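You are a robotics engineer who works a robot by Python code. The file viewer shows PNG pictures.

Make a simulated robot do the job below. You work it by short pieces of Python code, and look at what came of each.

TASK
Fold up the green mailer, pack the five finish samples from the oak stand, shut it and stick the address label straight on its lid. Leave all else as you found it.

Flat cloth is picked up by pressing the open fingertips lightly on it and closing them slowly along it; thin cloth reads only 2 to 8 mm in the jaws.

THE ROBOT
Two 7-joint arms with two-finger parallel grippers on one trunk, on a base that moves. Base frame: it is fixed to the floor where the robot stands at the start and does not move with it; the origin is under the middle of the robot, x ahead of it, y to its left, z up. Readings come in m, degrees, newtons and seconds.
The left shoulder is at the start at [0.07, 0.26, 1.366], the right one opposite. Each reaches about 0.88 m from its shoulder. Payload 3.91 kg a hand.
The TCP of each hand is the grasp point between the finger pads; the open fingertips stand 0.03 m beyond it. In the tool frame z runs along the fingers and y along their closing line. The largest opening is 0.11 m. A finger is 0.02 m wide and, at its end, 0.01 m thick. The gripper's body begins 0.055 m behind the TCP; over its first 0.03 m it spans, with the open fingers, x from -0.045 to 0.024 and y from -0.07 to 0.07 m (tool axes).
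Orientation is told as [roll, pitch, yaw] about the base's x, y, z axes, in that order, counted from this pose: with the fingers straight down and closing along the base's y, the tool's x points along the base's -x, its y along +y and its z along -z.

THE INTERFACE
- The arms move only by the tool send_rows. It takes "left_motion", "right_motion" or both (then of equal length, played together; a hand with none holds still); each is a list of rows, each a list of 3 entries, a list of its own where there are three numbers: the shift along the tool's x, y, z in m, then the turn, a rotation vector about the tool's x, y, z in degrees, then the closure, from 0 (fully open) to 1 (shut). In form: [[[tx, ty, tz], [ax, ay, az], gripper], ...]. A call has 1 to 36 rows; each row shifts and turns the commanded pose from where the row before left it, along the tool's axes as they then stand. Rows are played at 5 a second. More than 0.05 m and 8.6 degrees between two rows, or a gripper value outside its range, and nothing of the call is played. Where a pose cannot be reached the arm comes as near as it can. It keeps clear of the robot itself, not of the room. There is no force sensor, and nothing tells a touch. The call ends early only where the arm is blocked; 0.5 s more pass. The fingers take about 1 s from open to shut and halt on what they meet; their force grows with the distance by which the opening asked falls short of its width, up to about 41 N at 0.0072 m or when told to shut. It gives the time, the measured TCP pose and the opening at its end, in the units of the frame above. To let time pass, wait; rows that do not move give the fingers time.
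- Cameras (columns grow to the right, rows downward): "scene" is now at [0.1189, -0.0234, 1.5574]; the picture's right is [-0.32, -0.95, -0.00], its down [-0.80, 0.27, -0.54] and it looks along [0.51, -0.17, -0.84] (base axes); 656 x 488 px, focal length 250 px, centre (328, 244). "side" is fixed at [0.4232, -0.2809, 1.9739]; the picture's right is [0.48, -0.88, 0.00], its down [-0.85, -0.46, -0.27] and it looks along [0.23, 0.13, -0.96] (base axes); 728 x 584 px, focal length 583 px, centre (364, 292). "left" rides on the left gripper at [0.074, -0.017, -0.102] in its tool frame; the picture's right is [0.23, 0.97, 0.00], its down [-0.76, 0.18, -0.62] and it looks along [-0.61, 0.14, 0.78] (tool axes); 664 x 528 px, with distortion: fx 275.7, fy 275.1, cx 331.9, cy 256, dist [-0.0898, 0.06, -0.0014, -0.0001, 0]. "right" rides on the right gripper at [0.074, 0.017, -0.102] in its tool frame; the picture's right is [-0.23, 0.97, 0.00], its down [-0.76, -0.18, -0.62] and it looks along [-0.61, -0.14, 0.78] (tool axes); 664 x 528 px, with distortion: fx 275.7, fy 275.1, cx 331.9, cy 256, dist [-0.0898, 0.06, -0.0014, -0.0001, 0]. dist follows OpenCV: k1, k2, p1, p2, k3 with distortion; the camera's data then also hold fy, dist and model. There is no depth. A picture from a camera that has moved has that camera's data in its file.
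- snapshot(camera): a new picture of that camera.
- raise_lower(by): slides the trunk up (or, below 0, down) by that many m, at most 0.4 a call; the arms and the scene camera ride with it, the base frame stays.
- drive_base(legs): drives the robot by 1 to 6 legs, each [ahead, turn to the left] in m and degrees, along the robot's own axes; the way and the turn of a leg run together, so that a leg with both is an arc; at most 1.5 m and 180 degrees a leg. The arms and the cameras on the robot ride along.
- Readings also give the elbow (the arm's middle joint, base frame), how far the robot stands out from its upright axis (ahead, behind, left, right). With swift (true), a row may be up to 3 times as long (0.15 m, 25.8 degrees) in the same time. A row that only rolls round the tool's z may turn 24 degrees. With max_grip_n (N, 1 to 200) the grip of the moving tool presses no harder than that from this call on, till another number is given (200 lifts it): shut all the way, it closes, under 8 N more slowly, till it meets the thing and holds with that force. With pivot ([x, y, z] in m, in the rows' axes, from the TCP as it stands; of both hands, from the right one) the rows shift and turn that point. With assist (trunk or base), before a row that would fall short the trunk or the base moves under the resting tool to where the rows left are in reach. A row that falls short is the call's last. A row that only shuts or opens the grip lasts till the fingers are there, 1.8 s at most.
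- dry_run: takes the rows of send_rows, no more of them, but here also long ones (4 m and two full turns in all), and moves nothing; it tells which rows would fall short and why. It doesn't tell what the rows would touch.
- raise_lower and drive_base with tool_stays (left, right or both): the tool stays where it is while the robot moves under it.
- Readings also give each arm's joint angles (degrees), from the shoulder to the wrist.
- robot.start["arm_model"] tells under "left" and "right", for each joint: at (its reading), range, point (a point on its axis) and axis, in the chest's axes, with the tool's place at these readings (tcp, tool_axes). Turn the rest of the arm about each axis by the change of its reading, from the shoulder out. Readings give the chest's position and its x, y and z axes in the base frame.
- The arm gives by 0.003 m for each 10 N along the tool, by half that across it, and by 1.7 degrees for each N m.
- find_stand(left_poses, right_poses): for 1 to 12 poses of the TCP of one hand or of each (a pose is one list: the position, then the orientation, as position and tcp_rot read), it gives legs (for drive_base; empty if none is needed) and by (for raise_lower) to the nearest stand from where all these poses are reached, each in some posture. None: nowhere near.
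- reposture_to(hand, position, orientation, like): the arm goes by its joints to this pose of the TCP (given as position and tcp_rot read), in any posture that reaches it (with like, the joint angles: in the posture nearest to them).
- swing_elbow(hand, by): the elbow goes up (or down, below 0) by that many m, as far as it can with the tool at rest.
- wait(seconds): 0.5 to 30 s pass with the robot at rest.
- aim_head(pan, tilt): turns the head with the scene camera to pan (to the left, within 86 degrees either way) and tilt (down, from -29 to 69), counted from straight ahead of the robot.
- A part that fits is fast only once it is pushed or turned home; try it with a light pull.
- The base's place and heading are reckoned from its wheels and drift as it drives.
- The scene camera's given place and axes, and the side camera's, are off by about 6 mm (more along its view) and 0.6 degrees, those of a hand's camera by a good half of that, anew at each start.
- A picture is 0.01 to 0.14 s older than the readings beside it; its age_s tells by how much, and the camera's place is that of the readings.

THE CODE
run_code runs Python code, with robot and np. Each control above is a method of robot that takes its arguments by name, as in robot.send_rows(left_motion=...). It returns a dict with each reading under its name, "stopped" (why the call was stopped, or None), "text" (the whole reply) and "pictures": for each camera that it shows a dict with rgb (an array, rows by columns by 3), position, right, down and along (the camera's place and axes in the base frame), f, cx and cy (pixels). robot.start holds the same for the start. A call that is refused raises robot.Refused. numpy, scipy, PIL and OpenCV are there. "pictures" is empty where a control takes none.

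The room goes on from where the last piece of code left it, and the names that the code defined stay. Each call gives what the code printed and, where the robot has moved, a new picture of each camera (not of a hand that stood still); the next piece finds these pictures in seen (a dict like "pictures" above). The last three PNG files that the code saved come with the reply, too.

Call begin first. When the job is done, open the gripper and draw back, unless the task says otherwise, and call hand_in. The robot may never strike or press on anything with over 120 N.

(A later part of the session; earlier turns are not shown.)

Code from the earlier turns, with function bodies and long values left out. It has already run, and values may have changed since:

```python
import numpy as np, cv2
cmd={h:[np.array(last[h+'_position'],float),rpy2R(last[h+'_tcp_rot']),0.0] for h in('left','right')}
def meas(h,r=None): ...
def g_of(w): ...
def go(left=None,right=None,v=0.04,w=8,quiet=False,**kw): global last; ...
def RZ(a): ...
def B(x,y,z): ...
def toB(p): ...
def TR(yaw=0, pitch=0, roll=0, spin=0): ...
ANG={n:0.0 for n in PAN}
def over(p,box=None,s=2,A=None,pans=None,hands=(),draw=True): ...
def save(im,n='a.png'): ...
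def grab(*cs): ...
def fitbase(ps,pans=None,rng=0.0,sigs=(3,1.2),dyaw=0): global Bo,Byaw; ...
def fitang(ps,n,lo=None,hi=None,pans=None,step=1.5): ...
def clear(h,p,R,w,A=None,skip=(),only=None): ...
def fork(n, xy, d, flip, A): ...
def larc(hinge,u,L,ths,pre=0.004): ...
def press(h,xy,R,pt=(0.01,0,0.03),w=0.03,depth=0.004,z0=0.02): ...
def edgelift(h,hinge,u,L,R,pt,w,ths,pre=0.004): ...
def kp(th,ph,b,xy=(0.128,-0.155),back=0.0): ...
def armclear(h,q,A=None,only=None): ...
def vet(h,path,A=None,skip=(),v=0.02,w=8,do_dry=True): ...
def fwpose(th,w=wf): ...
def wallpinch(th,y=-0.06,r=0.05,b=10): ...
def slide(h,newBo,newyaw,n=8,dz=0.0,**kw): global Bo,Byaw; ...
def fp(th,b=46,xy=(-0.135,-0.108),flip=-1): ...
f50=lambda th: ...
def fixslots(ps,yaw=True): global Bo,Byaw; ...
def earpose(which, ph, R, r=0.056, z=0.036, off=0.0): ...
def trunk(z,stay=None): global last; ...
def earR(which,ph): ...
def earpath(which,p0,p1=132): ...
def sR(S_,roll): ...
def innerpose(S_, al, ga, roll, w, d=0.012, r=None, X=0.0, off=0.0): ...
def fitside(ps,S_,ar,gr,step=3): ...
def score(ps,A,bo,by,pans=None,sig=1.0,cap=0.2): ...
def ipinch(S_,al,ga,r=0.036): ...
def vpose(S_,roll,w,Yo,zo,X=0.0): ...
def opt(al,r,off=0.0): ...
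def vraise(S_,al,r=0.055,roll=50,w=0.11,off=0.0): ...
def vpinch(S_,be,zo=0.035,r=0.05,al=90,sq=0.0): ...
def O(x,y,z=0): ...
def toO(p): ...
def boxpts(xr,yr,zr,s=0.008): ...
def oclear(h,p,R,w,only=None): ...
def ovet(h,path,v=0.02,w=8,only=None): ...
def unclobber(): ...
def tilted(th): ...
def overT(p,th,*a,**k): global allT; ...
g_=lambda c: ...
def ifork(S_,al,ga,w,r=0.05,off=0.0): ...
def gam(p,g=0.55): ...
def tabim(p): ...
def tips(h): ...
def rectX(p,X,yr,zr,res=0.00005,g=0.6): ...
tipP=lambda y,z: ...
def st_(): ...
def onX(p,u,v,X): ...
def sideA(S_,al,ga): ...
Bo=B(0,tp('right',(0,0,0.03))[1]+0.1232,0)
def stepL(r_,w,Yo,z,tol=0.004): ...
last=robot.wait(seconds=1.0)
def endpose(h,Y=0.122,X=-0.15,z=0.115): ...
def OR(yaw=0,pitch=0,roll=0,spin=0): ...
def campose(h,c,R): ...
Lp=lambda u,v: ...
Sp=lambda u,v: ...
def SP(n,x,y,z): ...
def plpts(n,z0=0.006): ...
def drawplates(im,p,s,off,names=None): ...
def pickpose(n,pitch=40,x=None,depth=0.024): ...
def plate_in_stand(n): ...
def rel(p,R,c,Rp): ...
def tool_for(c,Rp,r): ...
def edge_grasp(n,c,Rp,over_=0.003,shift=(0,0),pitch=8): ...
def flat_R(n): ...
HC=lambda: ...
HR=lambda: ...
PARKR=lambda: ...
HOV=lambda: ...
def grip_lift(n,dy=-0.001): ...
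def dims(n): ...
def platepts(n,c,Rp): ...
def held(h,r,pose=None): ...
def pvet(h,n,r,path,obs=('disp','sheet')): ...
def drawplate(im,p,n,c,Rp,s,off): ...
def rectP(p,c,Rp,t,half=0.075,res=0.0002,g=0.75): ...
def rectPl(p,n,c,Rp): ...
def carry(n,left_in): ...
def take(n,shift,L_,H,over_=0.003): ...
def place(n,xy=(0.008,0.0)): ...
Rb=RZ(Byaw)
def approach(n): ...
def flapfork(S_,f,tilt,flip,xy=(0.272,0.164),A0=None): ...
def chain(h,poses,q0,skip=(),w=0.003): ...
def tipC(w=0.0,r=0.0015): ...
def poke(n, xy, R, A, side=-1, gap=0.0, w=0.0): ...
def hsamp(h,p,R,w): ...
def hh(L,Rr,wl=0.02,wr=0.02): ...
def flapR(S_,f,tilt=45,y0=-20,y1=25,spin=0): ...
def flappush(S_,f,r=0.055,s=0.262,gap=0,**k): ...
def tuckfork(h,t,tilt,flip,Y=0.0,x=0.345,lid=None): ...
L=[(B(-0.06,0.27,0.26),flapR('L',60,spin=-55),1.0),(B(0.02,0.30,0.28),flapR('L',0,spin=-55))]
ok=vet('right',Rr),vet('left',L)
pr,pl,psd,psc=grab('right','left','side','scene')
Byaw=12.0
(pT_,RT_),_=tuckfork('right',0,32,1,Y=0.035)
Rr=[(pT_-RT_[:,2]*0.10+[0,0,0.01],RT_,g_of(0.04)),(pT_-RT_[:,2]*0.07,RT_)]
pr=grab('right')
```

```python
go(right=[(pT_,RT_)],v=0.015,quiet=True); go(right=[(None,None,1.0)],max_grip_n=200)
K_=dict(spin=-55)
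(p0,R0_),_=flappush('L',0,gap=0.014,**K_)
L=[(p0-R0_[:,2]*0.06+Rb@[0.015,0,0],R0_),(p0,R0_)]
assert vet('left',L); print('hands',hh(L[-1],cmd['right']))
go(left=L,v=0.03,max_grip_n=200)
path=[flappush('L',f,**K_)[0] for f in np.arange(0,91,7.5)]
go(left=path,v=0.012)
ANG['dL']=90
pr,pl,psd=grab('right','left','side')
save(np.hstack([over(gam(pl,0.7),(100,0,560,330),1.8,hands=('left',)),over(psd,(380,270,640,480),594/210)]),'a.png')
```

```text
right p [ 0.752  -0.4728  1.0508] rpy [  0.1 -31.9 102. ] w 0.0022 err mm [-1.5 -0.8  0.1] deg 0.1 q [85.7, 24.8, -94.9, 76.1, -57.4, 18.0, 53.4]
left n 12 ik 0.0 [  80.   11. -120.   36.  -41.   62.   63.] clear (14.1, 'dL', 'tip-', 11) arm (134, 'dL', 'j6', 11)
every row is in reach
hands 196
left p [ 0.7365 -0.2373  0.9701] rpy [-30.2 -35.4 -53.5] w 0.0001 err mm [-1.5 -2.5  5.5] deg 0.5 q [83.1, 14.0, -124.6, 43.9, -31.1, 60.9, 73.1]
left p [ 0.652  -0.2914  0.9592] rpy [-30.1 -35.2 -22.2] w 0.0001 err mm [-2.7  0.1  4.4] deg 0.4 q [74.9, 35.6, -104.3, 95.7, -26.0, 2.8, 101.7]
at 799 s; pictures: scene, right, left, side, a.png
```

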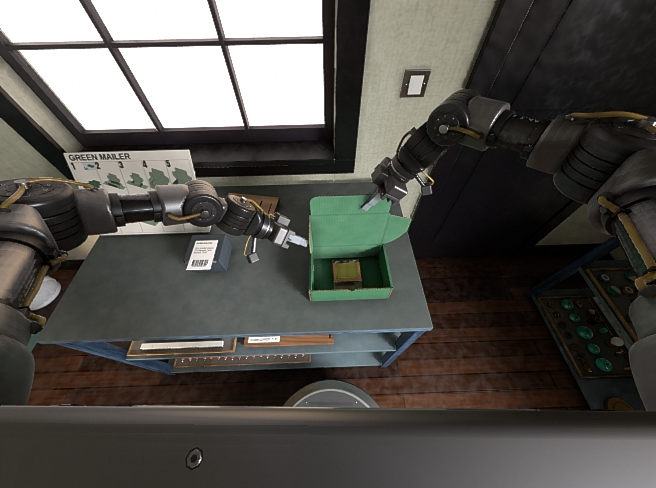

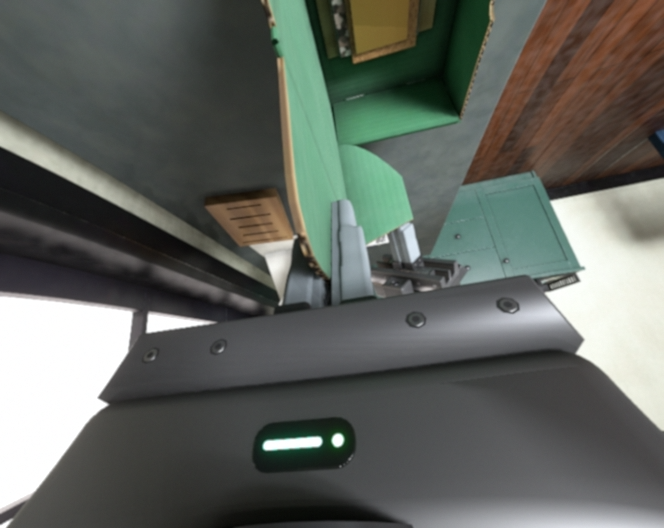

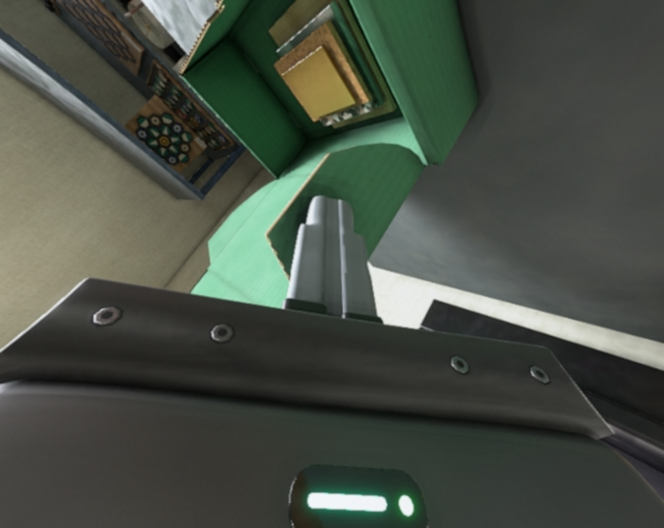

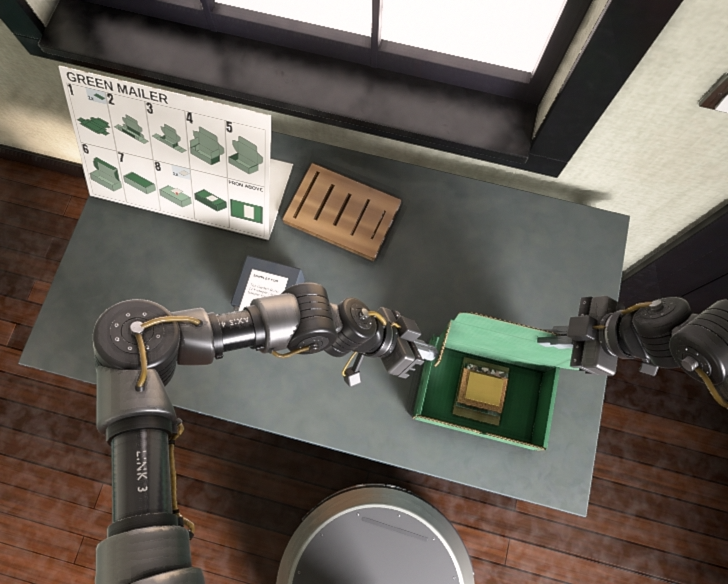

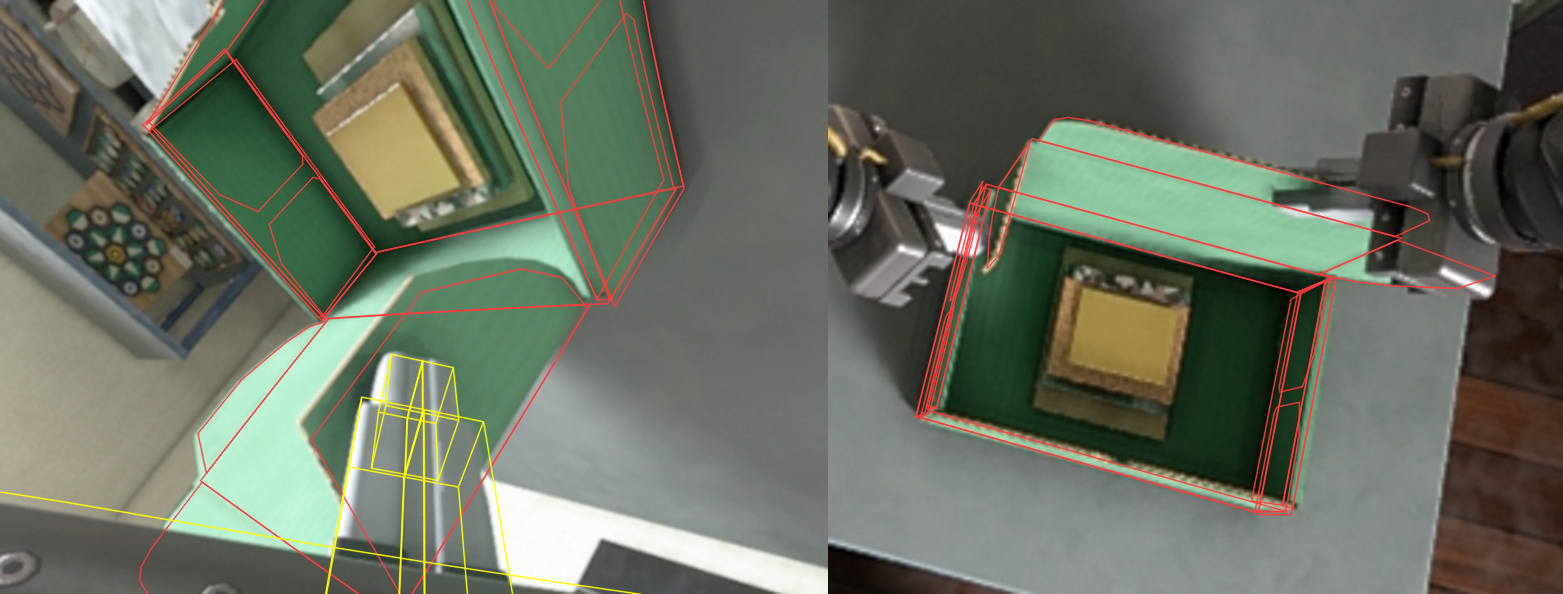

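```python
fitbase([pr,pl],['F','oL','oR','K','lid','dR'],0,(2,1)); fitang([pr,pl],'dL',75,105)
path=[flappush('L',f,**K_)[0] for f in (98,106,114,121,126,129)]
go(left=path,v=0.008)
pr,pl=grab('right','left'); fitang([pr,pl],'dL',110,145); im1=over(gam(pl,0.7),(100,0,560,330),1.8,hands=('left',))
path=[flappush('L',f,**K_)[0] for f in (120,110,100,90,80)]+[flappush('L',70,gap=0.02,**K_)[0]]
go(left=path,v=0.012)
pr,pl,psd=grab('right','left','side'); fitang([pr,pl],'dL',65,105); a1=ANG['dL']; fitang([psd],'dL',65,105); ANG['dL']=a1
save(np.hstack([im1,over(gam(pl,0.7),(100,0,560,330),1.8,hands=('left',))]),'a.png'); save(over(psd,(380,270,640,480),4),'b.png')
```

```text
base moved mm [-0.8 -1.6] deg 1.47 -> [ 0.663  -0.4409  0.7603] 13.47
dL 90.0 score 44.5 next 27.2
left p [ 0.6589 -0.3326  0.9611] rpy [-29.8 -35.   -7.5] w 0.0001 err mm [-2.1 -1.3  5.2] deg 0.5 q [71.5, 31.8, -101.0, 101.6, -25.3, -17.3, 114.8]
dL 126.9 score 60.8 next 37.1
left p [ 0.6527 -0.2558  0.9595] rpy [-30.3 -35.2 -27.8] w 0.0001 err mm [-4.5 -2.1  3.9] deg 0.6 q [76.1, 37.7, -105.2, 90.7, -28.0, 13.2, 94.5]
dL 84.5 score 44.3 next 28.5
dL 84.9 score 16.0 next 10.4
at 803 s; pictures: scene, left, side, a.png, b.png
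```

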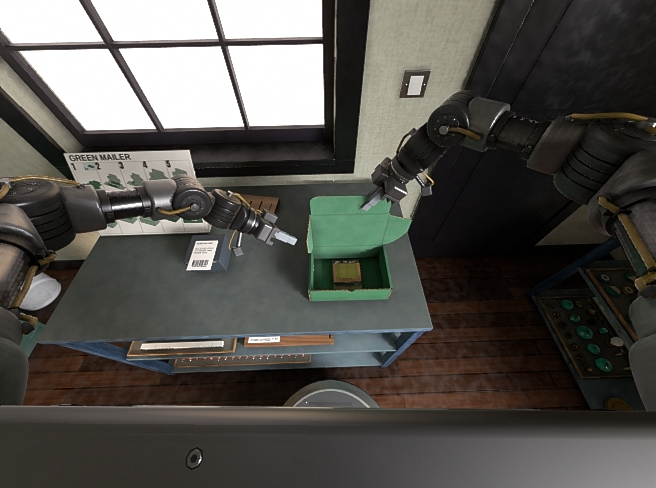

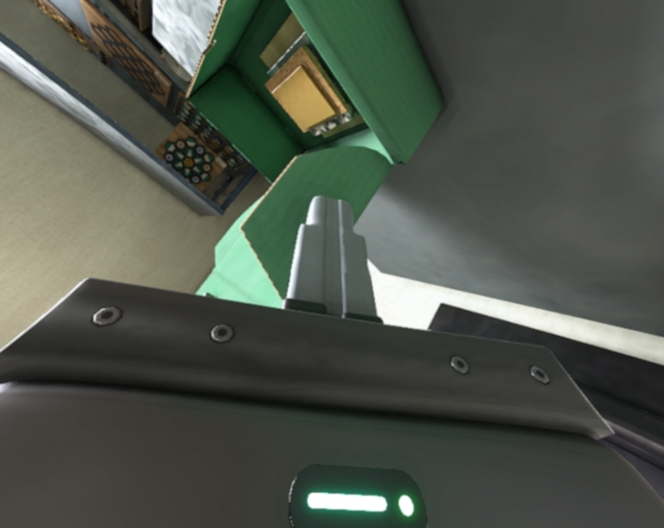

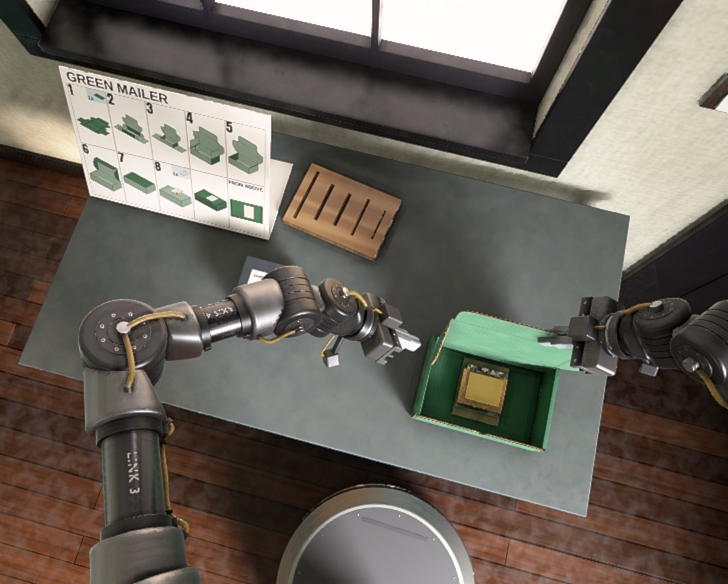

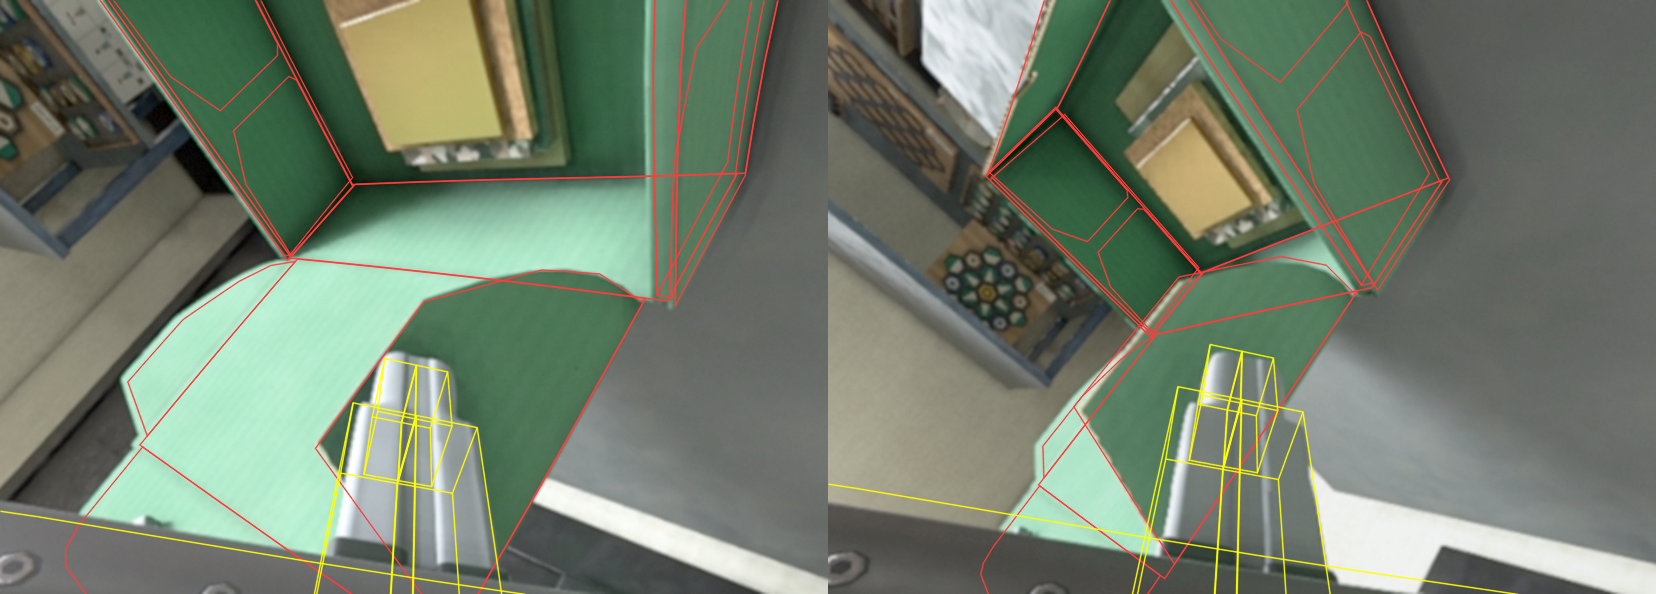

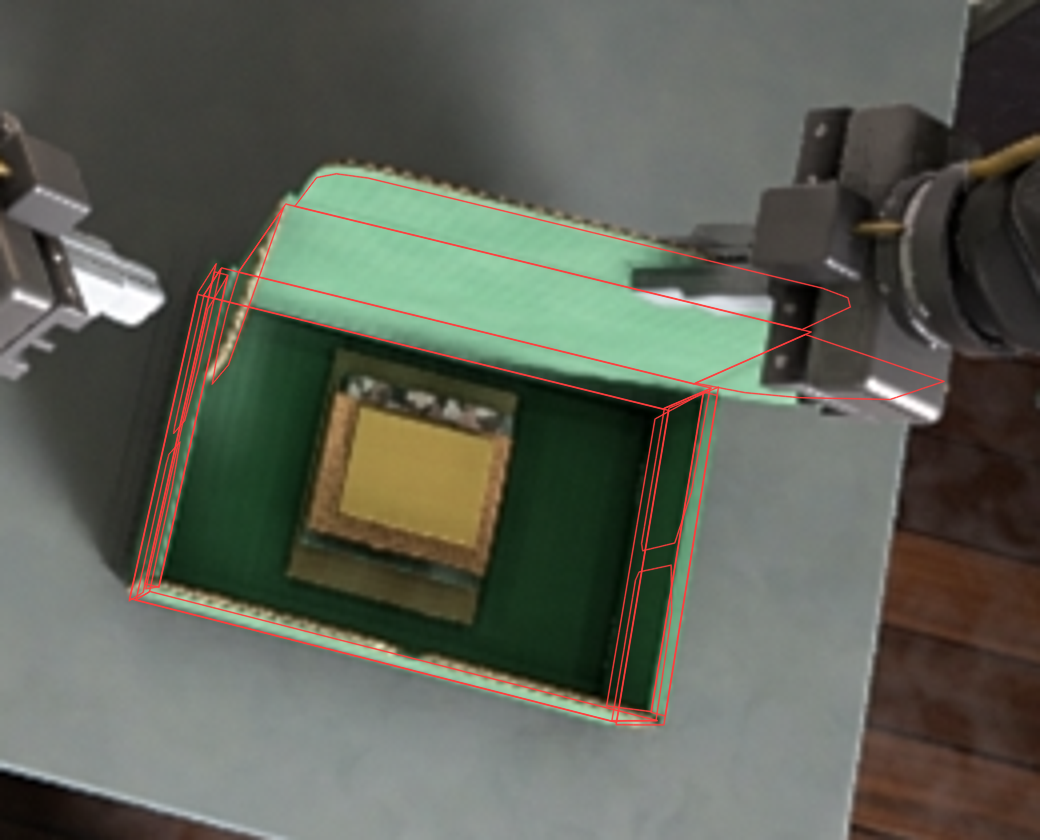

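```python
fitbase([pr,pl],['F','oL','oR','K','lid','dR','tuck'],0,(2,1))
for pp in([pr],[pl],[psd],[pr,pl]): fitang(pp,'dL',70,100)
```

```text
base moved mm [ 1.4 -0.7] deg -1.37 -> [ 0.6646 -0.4412  0.7603] 12.1
dL 89.1 score 13.9 next 5.3
dL 85.8 score 22.2 next 16.0
dL 84.6 score 17.3 next 9.7
dL 86.9 score 34.6 next 24.4
at 803 s; pictures: none, as the robot has not moved
```

```python
ANG['dL']=86
go(right=[(None,None,g_of(0.04))],quiet=True)
(pTl,RTl),_=tuckfork('left',0,35,-1,Y=0.04)
p,R=cmd['right'][:2]; pl_,Rl_=cmd['left'][:2]
KR=dict(spin=-55)
Rr=[(p-R[:,2]*0.075,R),(B(0.06,-0.24,0.36),flapR('R',0,**KR),1.0),(B(0.10,-0.27,0.29),flapR('R',0,**KR))]
L=[(B(0.02,0.22,0.27),Rl_),(B(0.06,0.16,0.37),TR(roll=-38,spin=-75),g_of(0.04)),(pTl-RTl[:,2]*0.075,RTl)]
assert vet('right',Rr) and vet('left',L)
go(left=L,right=Rr,v=0.03)
pr,pl,psd=grab('right','left','side')
fitbase([pr,pl],['F','oL','oR','K','lid','dR','tuck'],0,(2,1))
save(np.hstack([over(gam(pl,0.7),(100,0,560,330),1.8,hands=('left',)),over(gam(pr,0.7),(100,0,560,330),1.8,hands=('right',))]),'a.png')
```

```text
right n 17 ik 0.0 [  91.   23. -141.   34.  -42.   85.   51.] clear (18.0, 'tuck', 'fing-', 0) arm (106, 'tuck', 'j6', 0)
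every row is in reach
left n 16 ik 0.0 [ 93.  21. -97.  81. -53.  19.  67.] clear (21.4, 'tuck', 'tip+', 15) arm (162, 'tuck', 'j6', 15)
every row is in reach
left p [ 0.7202 -0.3278  1.1162] rpy [ -0.7 -35.2 -78. ] w 0.04 err mm [-2.8 -1.6  4.9] deg 0.8 q [99.9, 20.7, -109.2, 83.2, -41.4, 24.6, 74.4]
right p [ 0.8175 -0.6841  1.05  ] rpy [ 29.8 -35.1  77.1] w 0.0 err mm [-1.4  0.2 -0.3] deg 0.4 q [90.3, 21.0, -141.7, 30.2, -49.7, 87.7, 43.8]
base moved mm [-4.1  1.1] deg -0.63 -> [ 0.6604 -0.4411  0.7603] 11.46
at 808 s; pictures: scene, right, left, side, a.png
```

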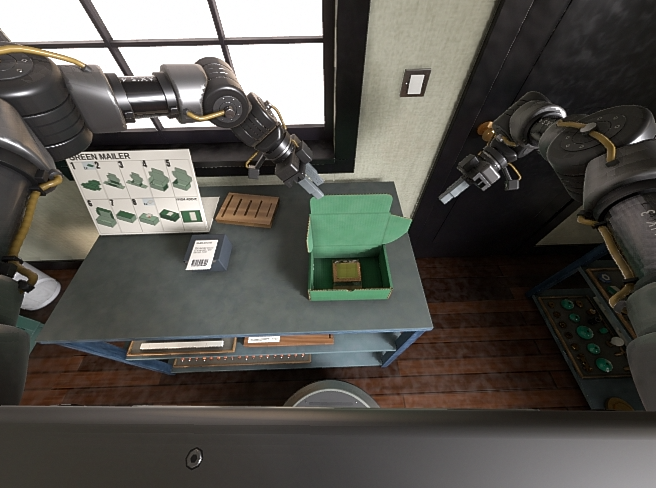

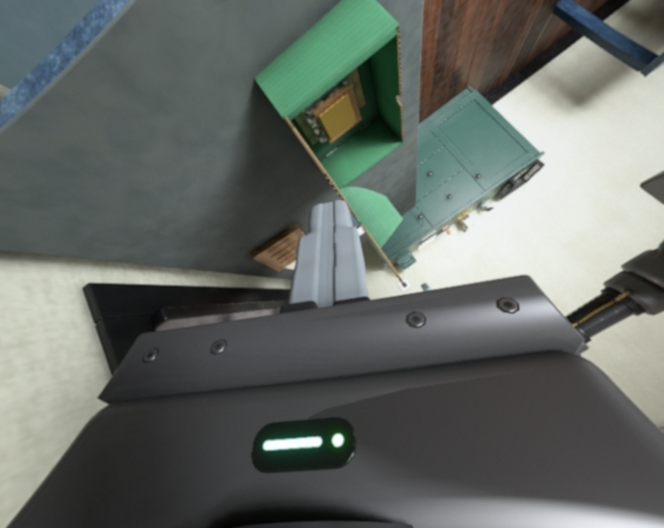

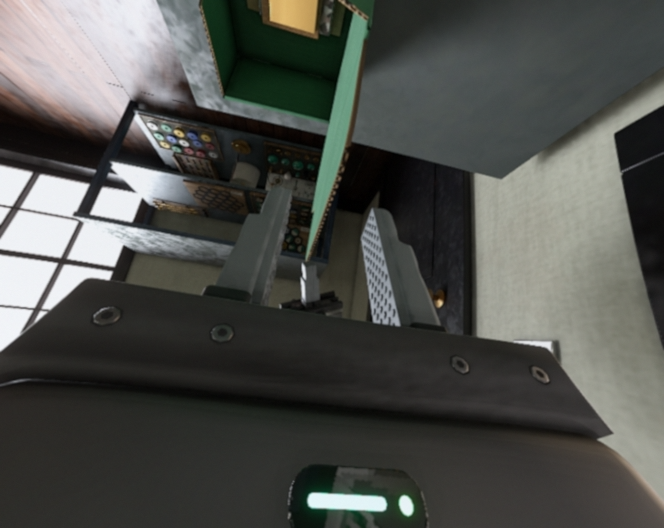

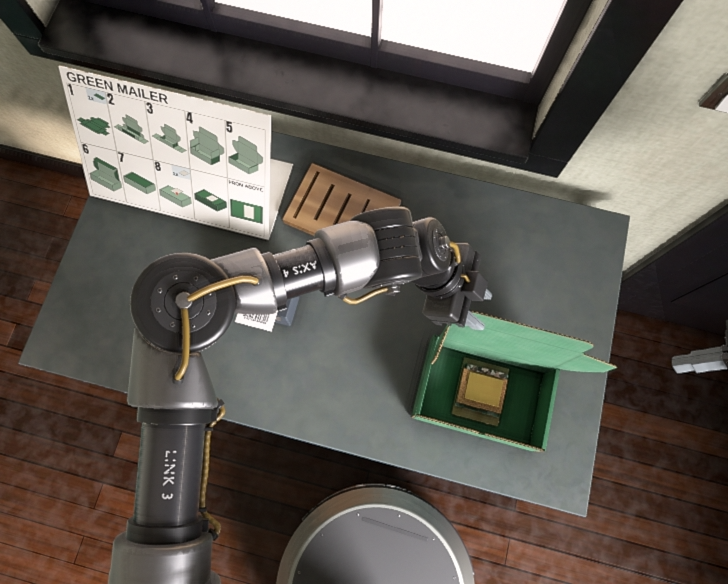

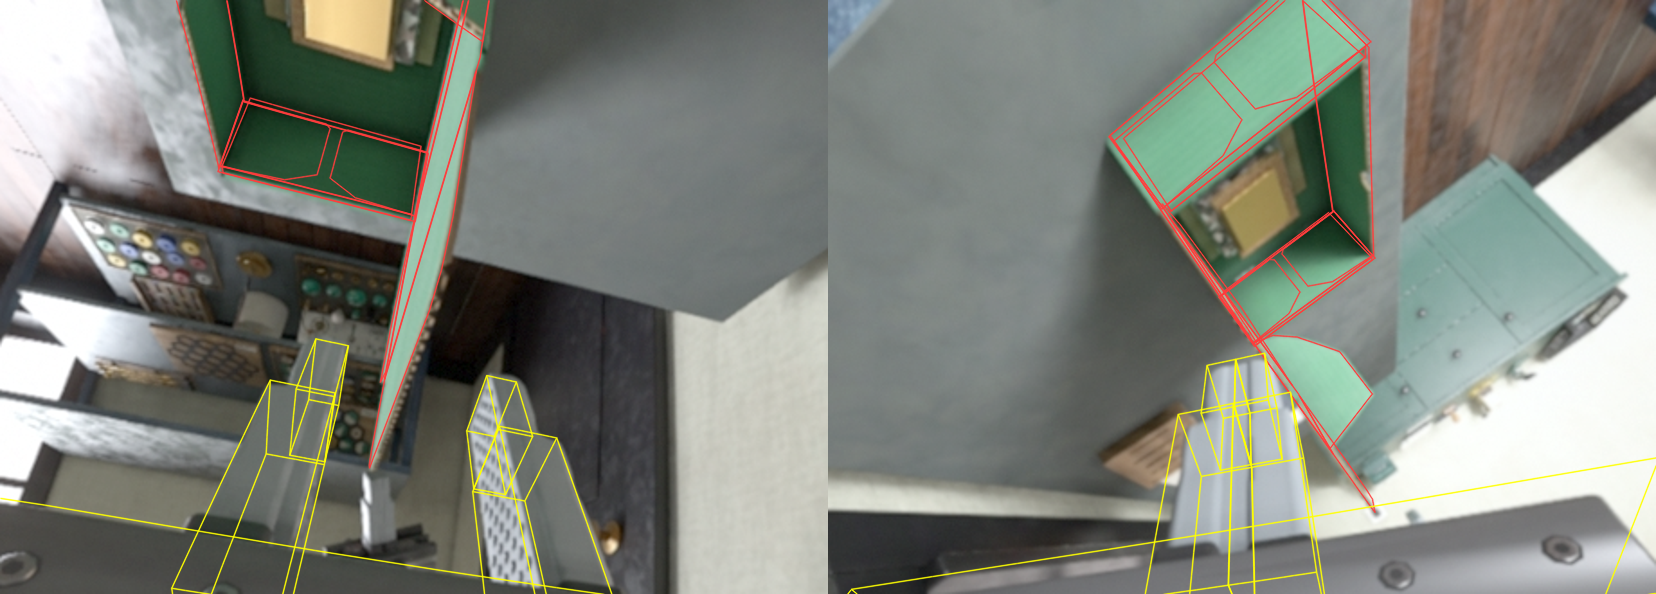

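```python
Bo=np.array([0.6628,-0.4408,Bo[2]]); Byaw=11.9
(pTl,RTl),_=tuckfork('left',0,35,-1,Y=0.04)
pTl=pTl+[0.001,0.001,-0.002]
assert vet('left',[(pTl,RTl)],skip=('tuck',))
go(left=[(pTl,RTl)],v=0.015); go(left=[(None,None,1.0)],max_grip_n=200)
(p0,R0_),_=flappush('R',0,gap=0.014,**KR)
Rr=[(p0-R0_[:,2]*0.06+Rb@[0.015,0,0],R0_),(p0,R0_)]
assert vet('right',Rr); print('hands',hh(cmd['left'],Rr[-1]))
go(right=Rr,v=0.03,max_grip_n=200)
path=[flappush('R',f,**KR)[0] for f in np.arange(0,91,7.5)]
go(right=path,v=0.012)
ANG['dR']=90
pr,pl,psd=grab('right','left','side')
save(np.hstack([over(gam(pr,0.7),(100,0,560,330),1.8,hands=('right',)),over(psd,(380,270,640,480),594/210)]),'a.png')
```

```text
left n 4 ik 0.0 [  90.   15. -105.   76.  -43.   18.   69.] clear (13.6, 'tuck', 'body', 3) arm (87, 'tuck', 'j6', 3)
every row is in reach
left p [ 0.7283 -0.3692  1.0511] rpy [ -0.7 -35.2 -78. ] w 0.04 err mm [-3.3 -2.1  3.3] deg 0.7 q [92.6, 14.4, -109.7, 77.2, -38.6, 20.4, 72.7]
left p [ 0.7281 -0.3705  1.0505] rpy [ -0.7 -35.  -77.7] w 0.0022 err mm [-3.5 -3.4  2.7] deg 0.6 q [92.6, 14.5, -109.6, 77.4, -38.7, 20.1, 72.9]
right n 8 ik 0.0092 [  82.   19. -140.   35.   -8.   76.   83.] clear (14.2, 'dR', 'tip+', 7) arm (134, 'dR', 'j6', 7)
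right hand would fall short: row 2 (row 2: the arm is stretched; short by 0.01 m and 0.0 degrees; another posture of the arm reaches the last pose; with assist the robot looks for a place from which the rows are in reach)
Traceback (most recent call last):
  File "code171", line 8, in <module>
    assert vet('right',Rr); print('hands',hh(cmd['left'],Rr[-1]))
           ~~~^^^^^^^^^^^^
AssertionError
at 811 s; pictures: scene, left, side
```

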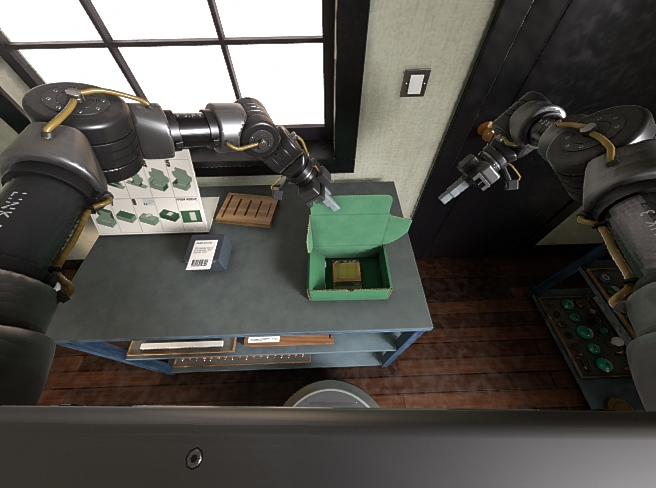

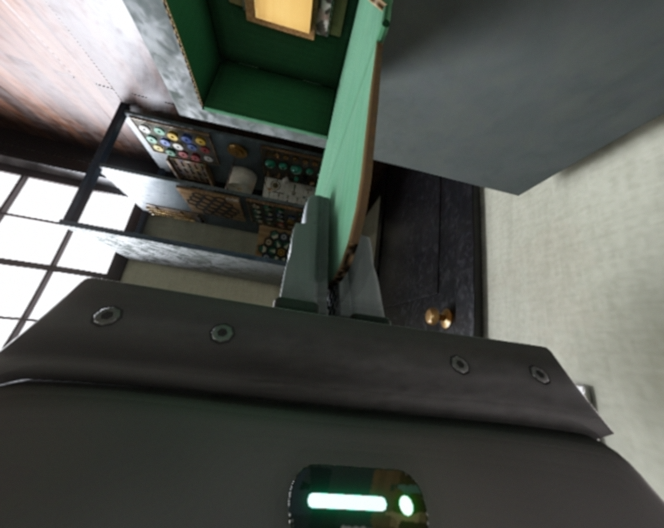

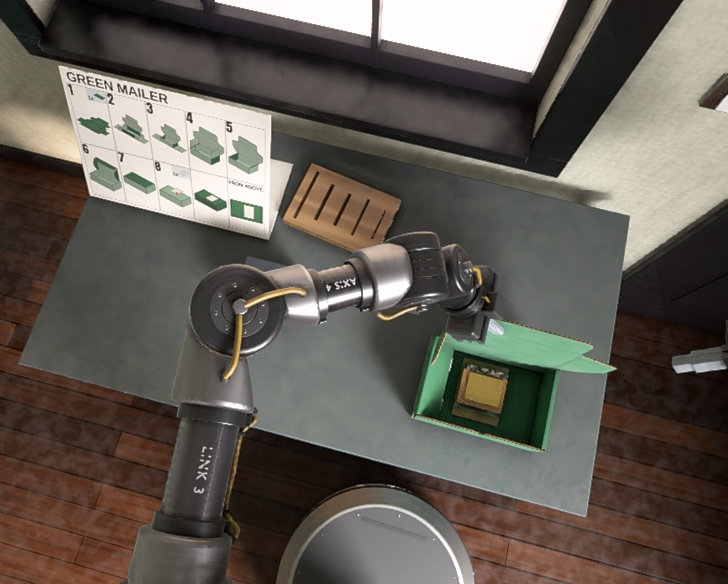

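```python
KR=dict(spin=-55,y0=-12)
(p0,R0_),_=flappush('R',0,gap=0.011,**KR)
Rr=[(p0-R0_[:,2]*0.06+Rb@[0.0,0,0.0],R0_),(p0,R0_)]
P=[flappush('R',f,**KR) for f in np.arange(0,131,10)]
print(chain('right',P,last['right_joint angles'],skip=('dR',),w=0),min(clear('right',*x[0],0,x[1],only=['dR'])[0] for x in P))
assert vet('right',Rr); print('hands',hh(cmd['left'],Rr[-1]),hh(cmd['left'],P[-1][0]))
go(right=Rr,v=0.03,max_grip_n=200)
path=[flappush('R',f,**KR)[0] for f in np.arange(0,91,7.5)]
go(right=path,v=0.012)
ANG['dR']=90
pr,pl,psd=grab('right','left','side')
save(np.hstack([over(gam(pr,0.7),(100,0,560,330),1.8,hands=('right',)),over(psd,(380,270,640,480),594/210)]),'a.png')
```

```text
(np.float64(0.0), (34.6, 'lid', 'tip-', 13), (103, 'tuck', 'j6', 13), array([  80.,   22., -114.,   37.,  -55.,   60.,   49.]), array([ 54.,  44., -70.,  98., -44.,  -7.,  95.]), array([90., 45., 33., 35., 27., 55., 77.])) (0.3, 'dR', 'tip+')
right n 7 ik 0.0 [  81.   21. -121.   36.  -46.   65.   56.] clear (10.1, 'dR', 'fing+', 6) arm (131, 'dR', 'j6', 6)
every row is in reach
hands 200 135
right p [ 0.8093 -0.5993  0.9649] rpy [ 29.7 -35.5  69.5] w 0.0 err mm [ 0.2  0.8 -0.2] deg 0.3 q [78.5, 14.9, -120.4, 22.3, -58.8, 70.0, 42.6]
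right p [ 0.7134 -0.5811  0.9562] rpy [ 29.4 -35.4  43.2] w 0.0 err mm [-0.1 -1.9  1.3] deg 0.7 q [46.3, 41.7, -50.5, 88.7, -63.2, 0.6, 76.0]
at 816 s; pictures: scene, right, side, a.png
```

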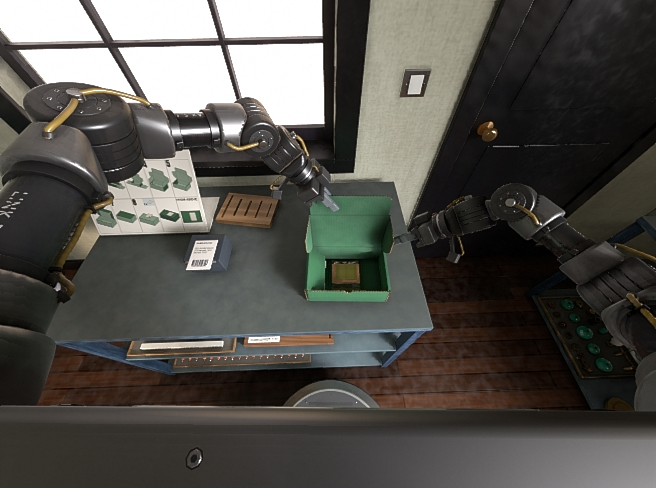

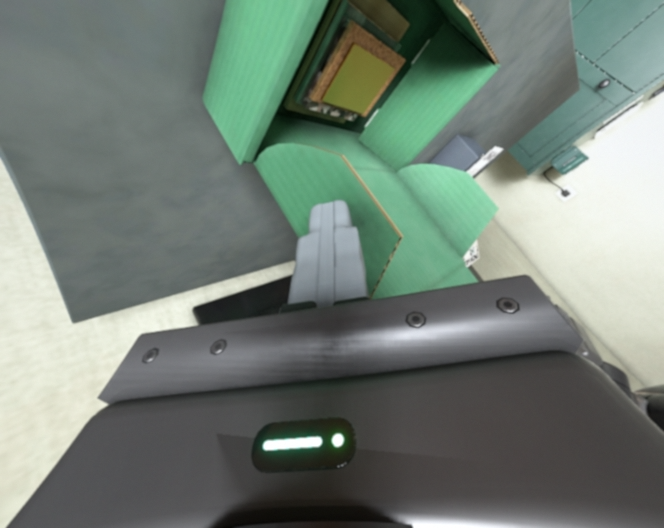

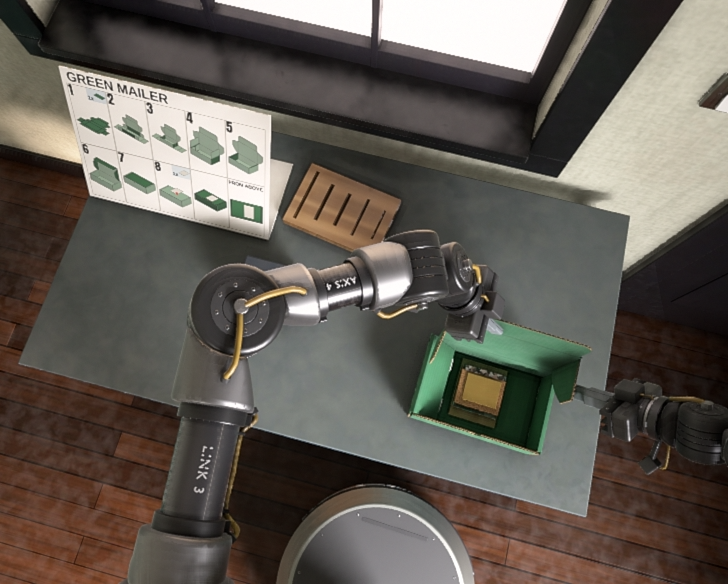

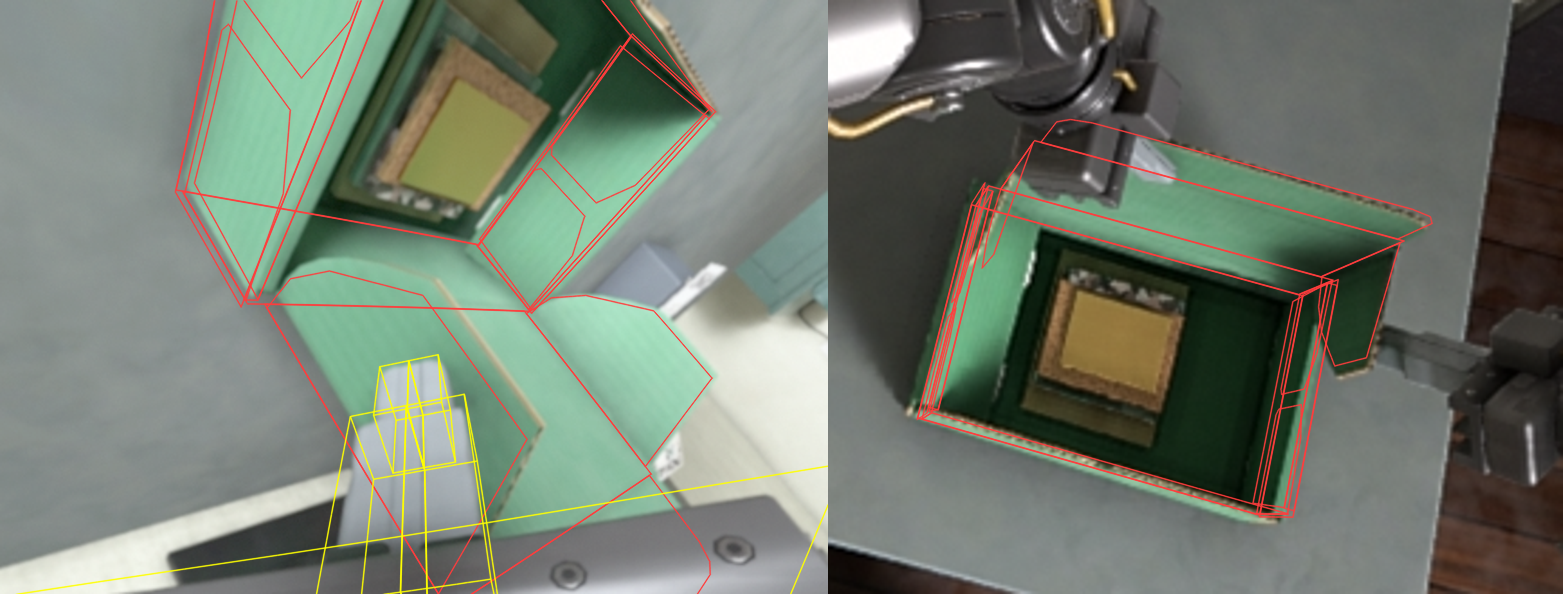

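```python
fitbase([pr,pl,psd],['F','oL','oR','K','iL','iR'],0.012,(3,2,1),dyaw=4)
for n in('lid','tuck','dR'): fitang([pr,pl,psd],n,ANG[n]-15,ANG[n]+15)
save(np.hstack([over(gam(pr,0.7),(100,0,560,330),1.8,hands=('right',)),over(psd,(380,270,640,480),594/210)]),'a.png')
print(toB(meas('left')[0]),np.round(RZ(Byaw).T@meas('left')[1],3))
```

```text
base moved mm [-3.8  3.8] deg -1.67 -> [ 0.6583 -0.4378  0.7603] 10.23
lid -0.4 score 111.1 next 18.9
tuck -0.4 score 25.5 next -0.4
dR 85.9 score 66.3 next 34.6
[0.0804 0.0555 0.2903] [[-0.014  1.    -0.008]
 [ 0.818  0.007 -0.575]
 [-0.575 -0.014 -0.818]]
at 816 s; pictures: a.png
```

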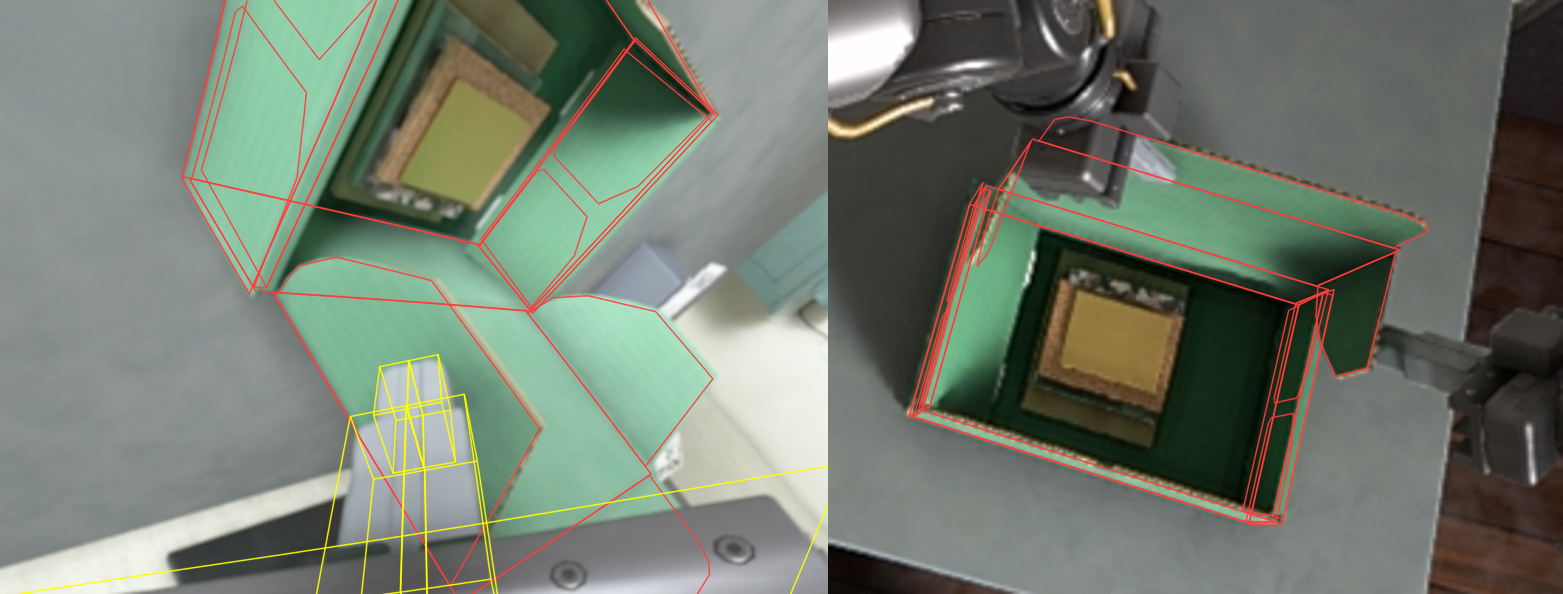

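```python
path=[flappush('R',f,**KR)[0] for f in (92,100,108,115,120)]
go(right=path,v=0.008)
pr,pl,psd=grab('right','left','side'); ANG['dR']=118
fitbase([pr,pl,psd],['F','oL','oR','K','iL','iR','lid'],0,(2,1)); fitang([pr,psd],'dR',100,135); f1=ANG['dR']
print('now',f1)
path=[flappush('R',f,**KR)[0] for f in (124,129,131)]
go(right=path,v=0.006)
pr,pl,psd=grab('right','left','side')
fitbase([pr,pl,psd],['F','oL','oR','K','iL','iR','lid'],0,(2,1)); fitang([pr,psd],'dR',110,145)
save(np.hstack([over(gam(pr,0.7),(100,0,560,330),1.8,hands=('right',)),over(psd,(380,270,640,480),594/210)]),'a.png')
```

```text
right p [ 0.7012 -0.548   0.9564] rpy [ 29.7 -35.3  33.2] w 0.0 err mm [0.9 0.1 0.8] deg 0.3 q [41.8, 39.9, -48.7, 97.6, -58.2, -11.5, 88.1]
base moved mm [-0.3 -0.3] deg 0.17 -> [ 0.6581 -0.4382  0.7603] 10.39
dR 123.2 score 35.2 next 20.3
now 123.25
right p [ 0.7012 -0.5374  0.9555] rpy [ 29.9 -35.2  30.7] w 0.0 err mm [-0.3 -0.5 -0.9] deg 0.2 q [41.4, 38.7, -48.6, 98.3, -57.3, -14.2, 90.3]
base moved mm [-1.   0.1] deg 0.44 -> [ 0.6571 -0.4383  0.7603] 10.83
dR 132.9 score 30.5 next 25.2
at 819 s; pictures: scene, right, side, a.png
```

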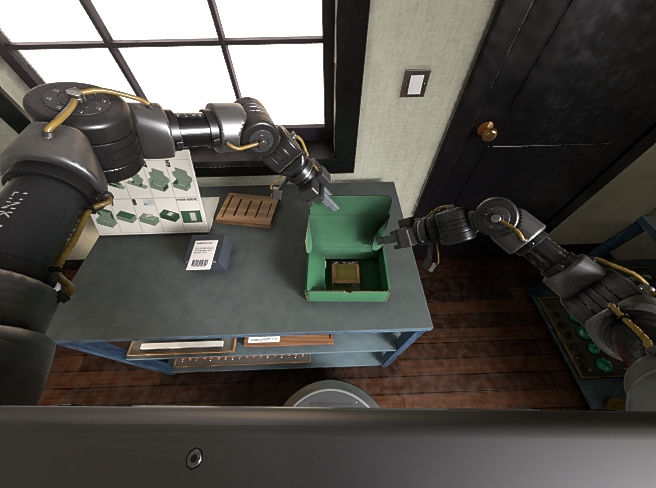

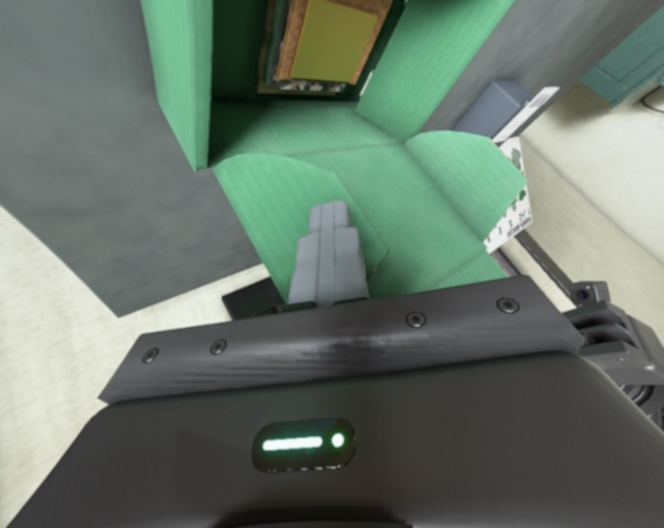

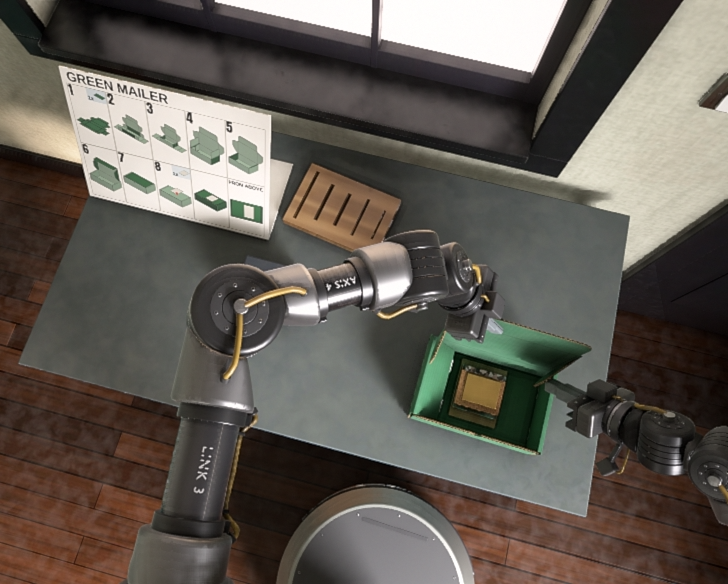

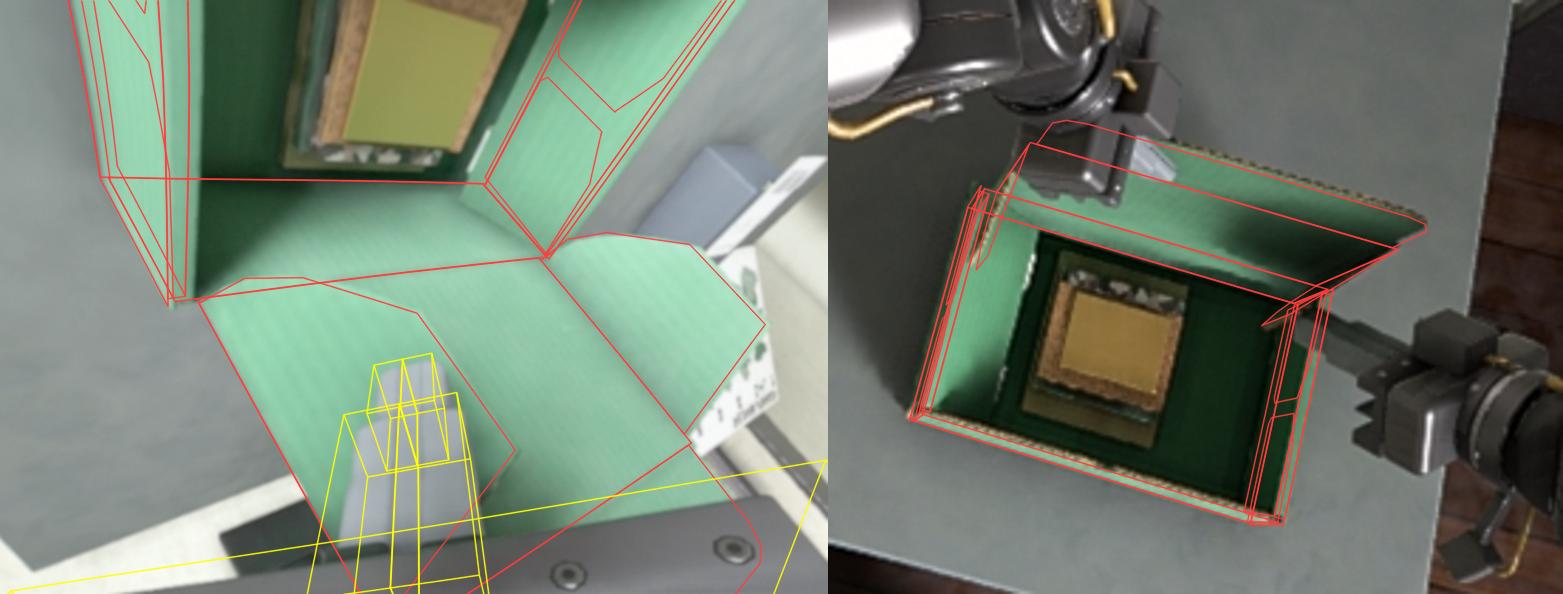

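```python
path=[flappush('R',f,**KR)[0] for f in (120,110,100,90,80)]+[flappush('R',70,gap=0.03,**KR)[0]]
go(right=path,v=0.012)
pr,pl,psd=grab('right','left','side'); ANG['dR']=86
fitbase([pr,pl,psd],['F','oL','oR','K','iL','iR','lid'],0,(2,1))
for pp in([pr],[psd],[pl],[pr,psd]): fitang(pp,'dR',70,100)
def rotabout(pose,c,ax,deg):
    Q=cv2.Rodrigues(np.array(ax,float)/np.linalg.norm(ax)*np.radians(deg))[0]; return c+Q@(pose[0]-c),Q@pose[1]
pm,Rm=meas('left'); print(toB(pm),np.round(RZ(Byaw).T@Rm,3),'cmd',toB(cmd['left'][0]))
save(np.hstack([over(gam(pr,0.7),(100,0,560,330),1.8,hands=('right',)),over(psd,(380,270,640,480),594/210)]),'a.png')
```

```text
right p [ 0.7312 -0.6188  0.9557] rpy [ 30.1 -35.3  47.6] w 0.0 err mm [-2.   0.9 -0.6] deg 0.5 q [50.1, 42.7, -52.4, 78.5, -67.7, 9.6, 65.5]
base moved mm [ 0.6 -1.2] deg 0.39 -> [ 0.6579 -0.4394  0.7603] 11.22
dR 86.1 score 16.4 next 11.0
dR 86.9 score 28.1 next 14.2
dR 90.6 score 24.6 next 15.9
dR 86.5 score 44.4 next 25.3
[0.0831 0.0544 0.291 ] [[-0.005  1.    -0.007]
 [ 0.818  0.001 -0.575]
 [-0.575 -0.009 -0.818]] cmd [0.0863 0.0566 0.2875]
at 822 s; pictures: scene, right, side, a.png
```

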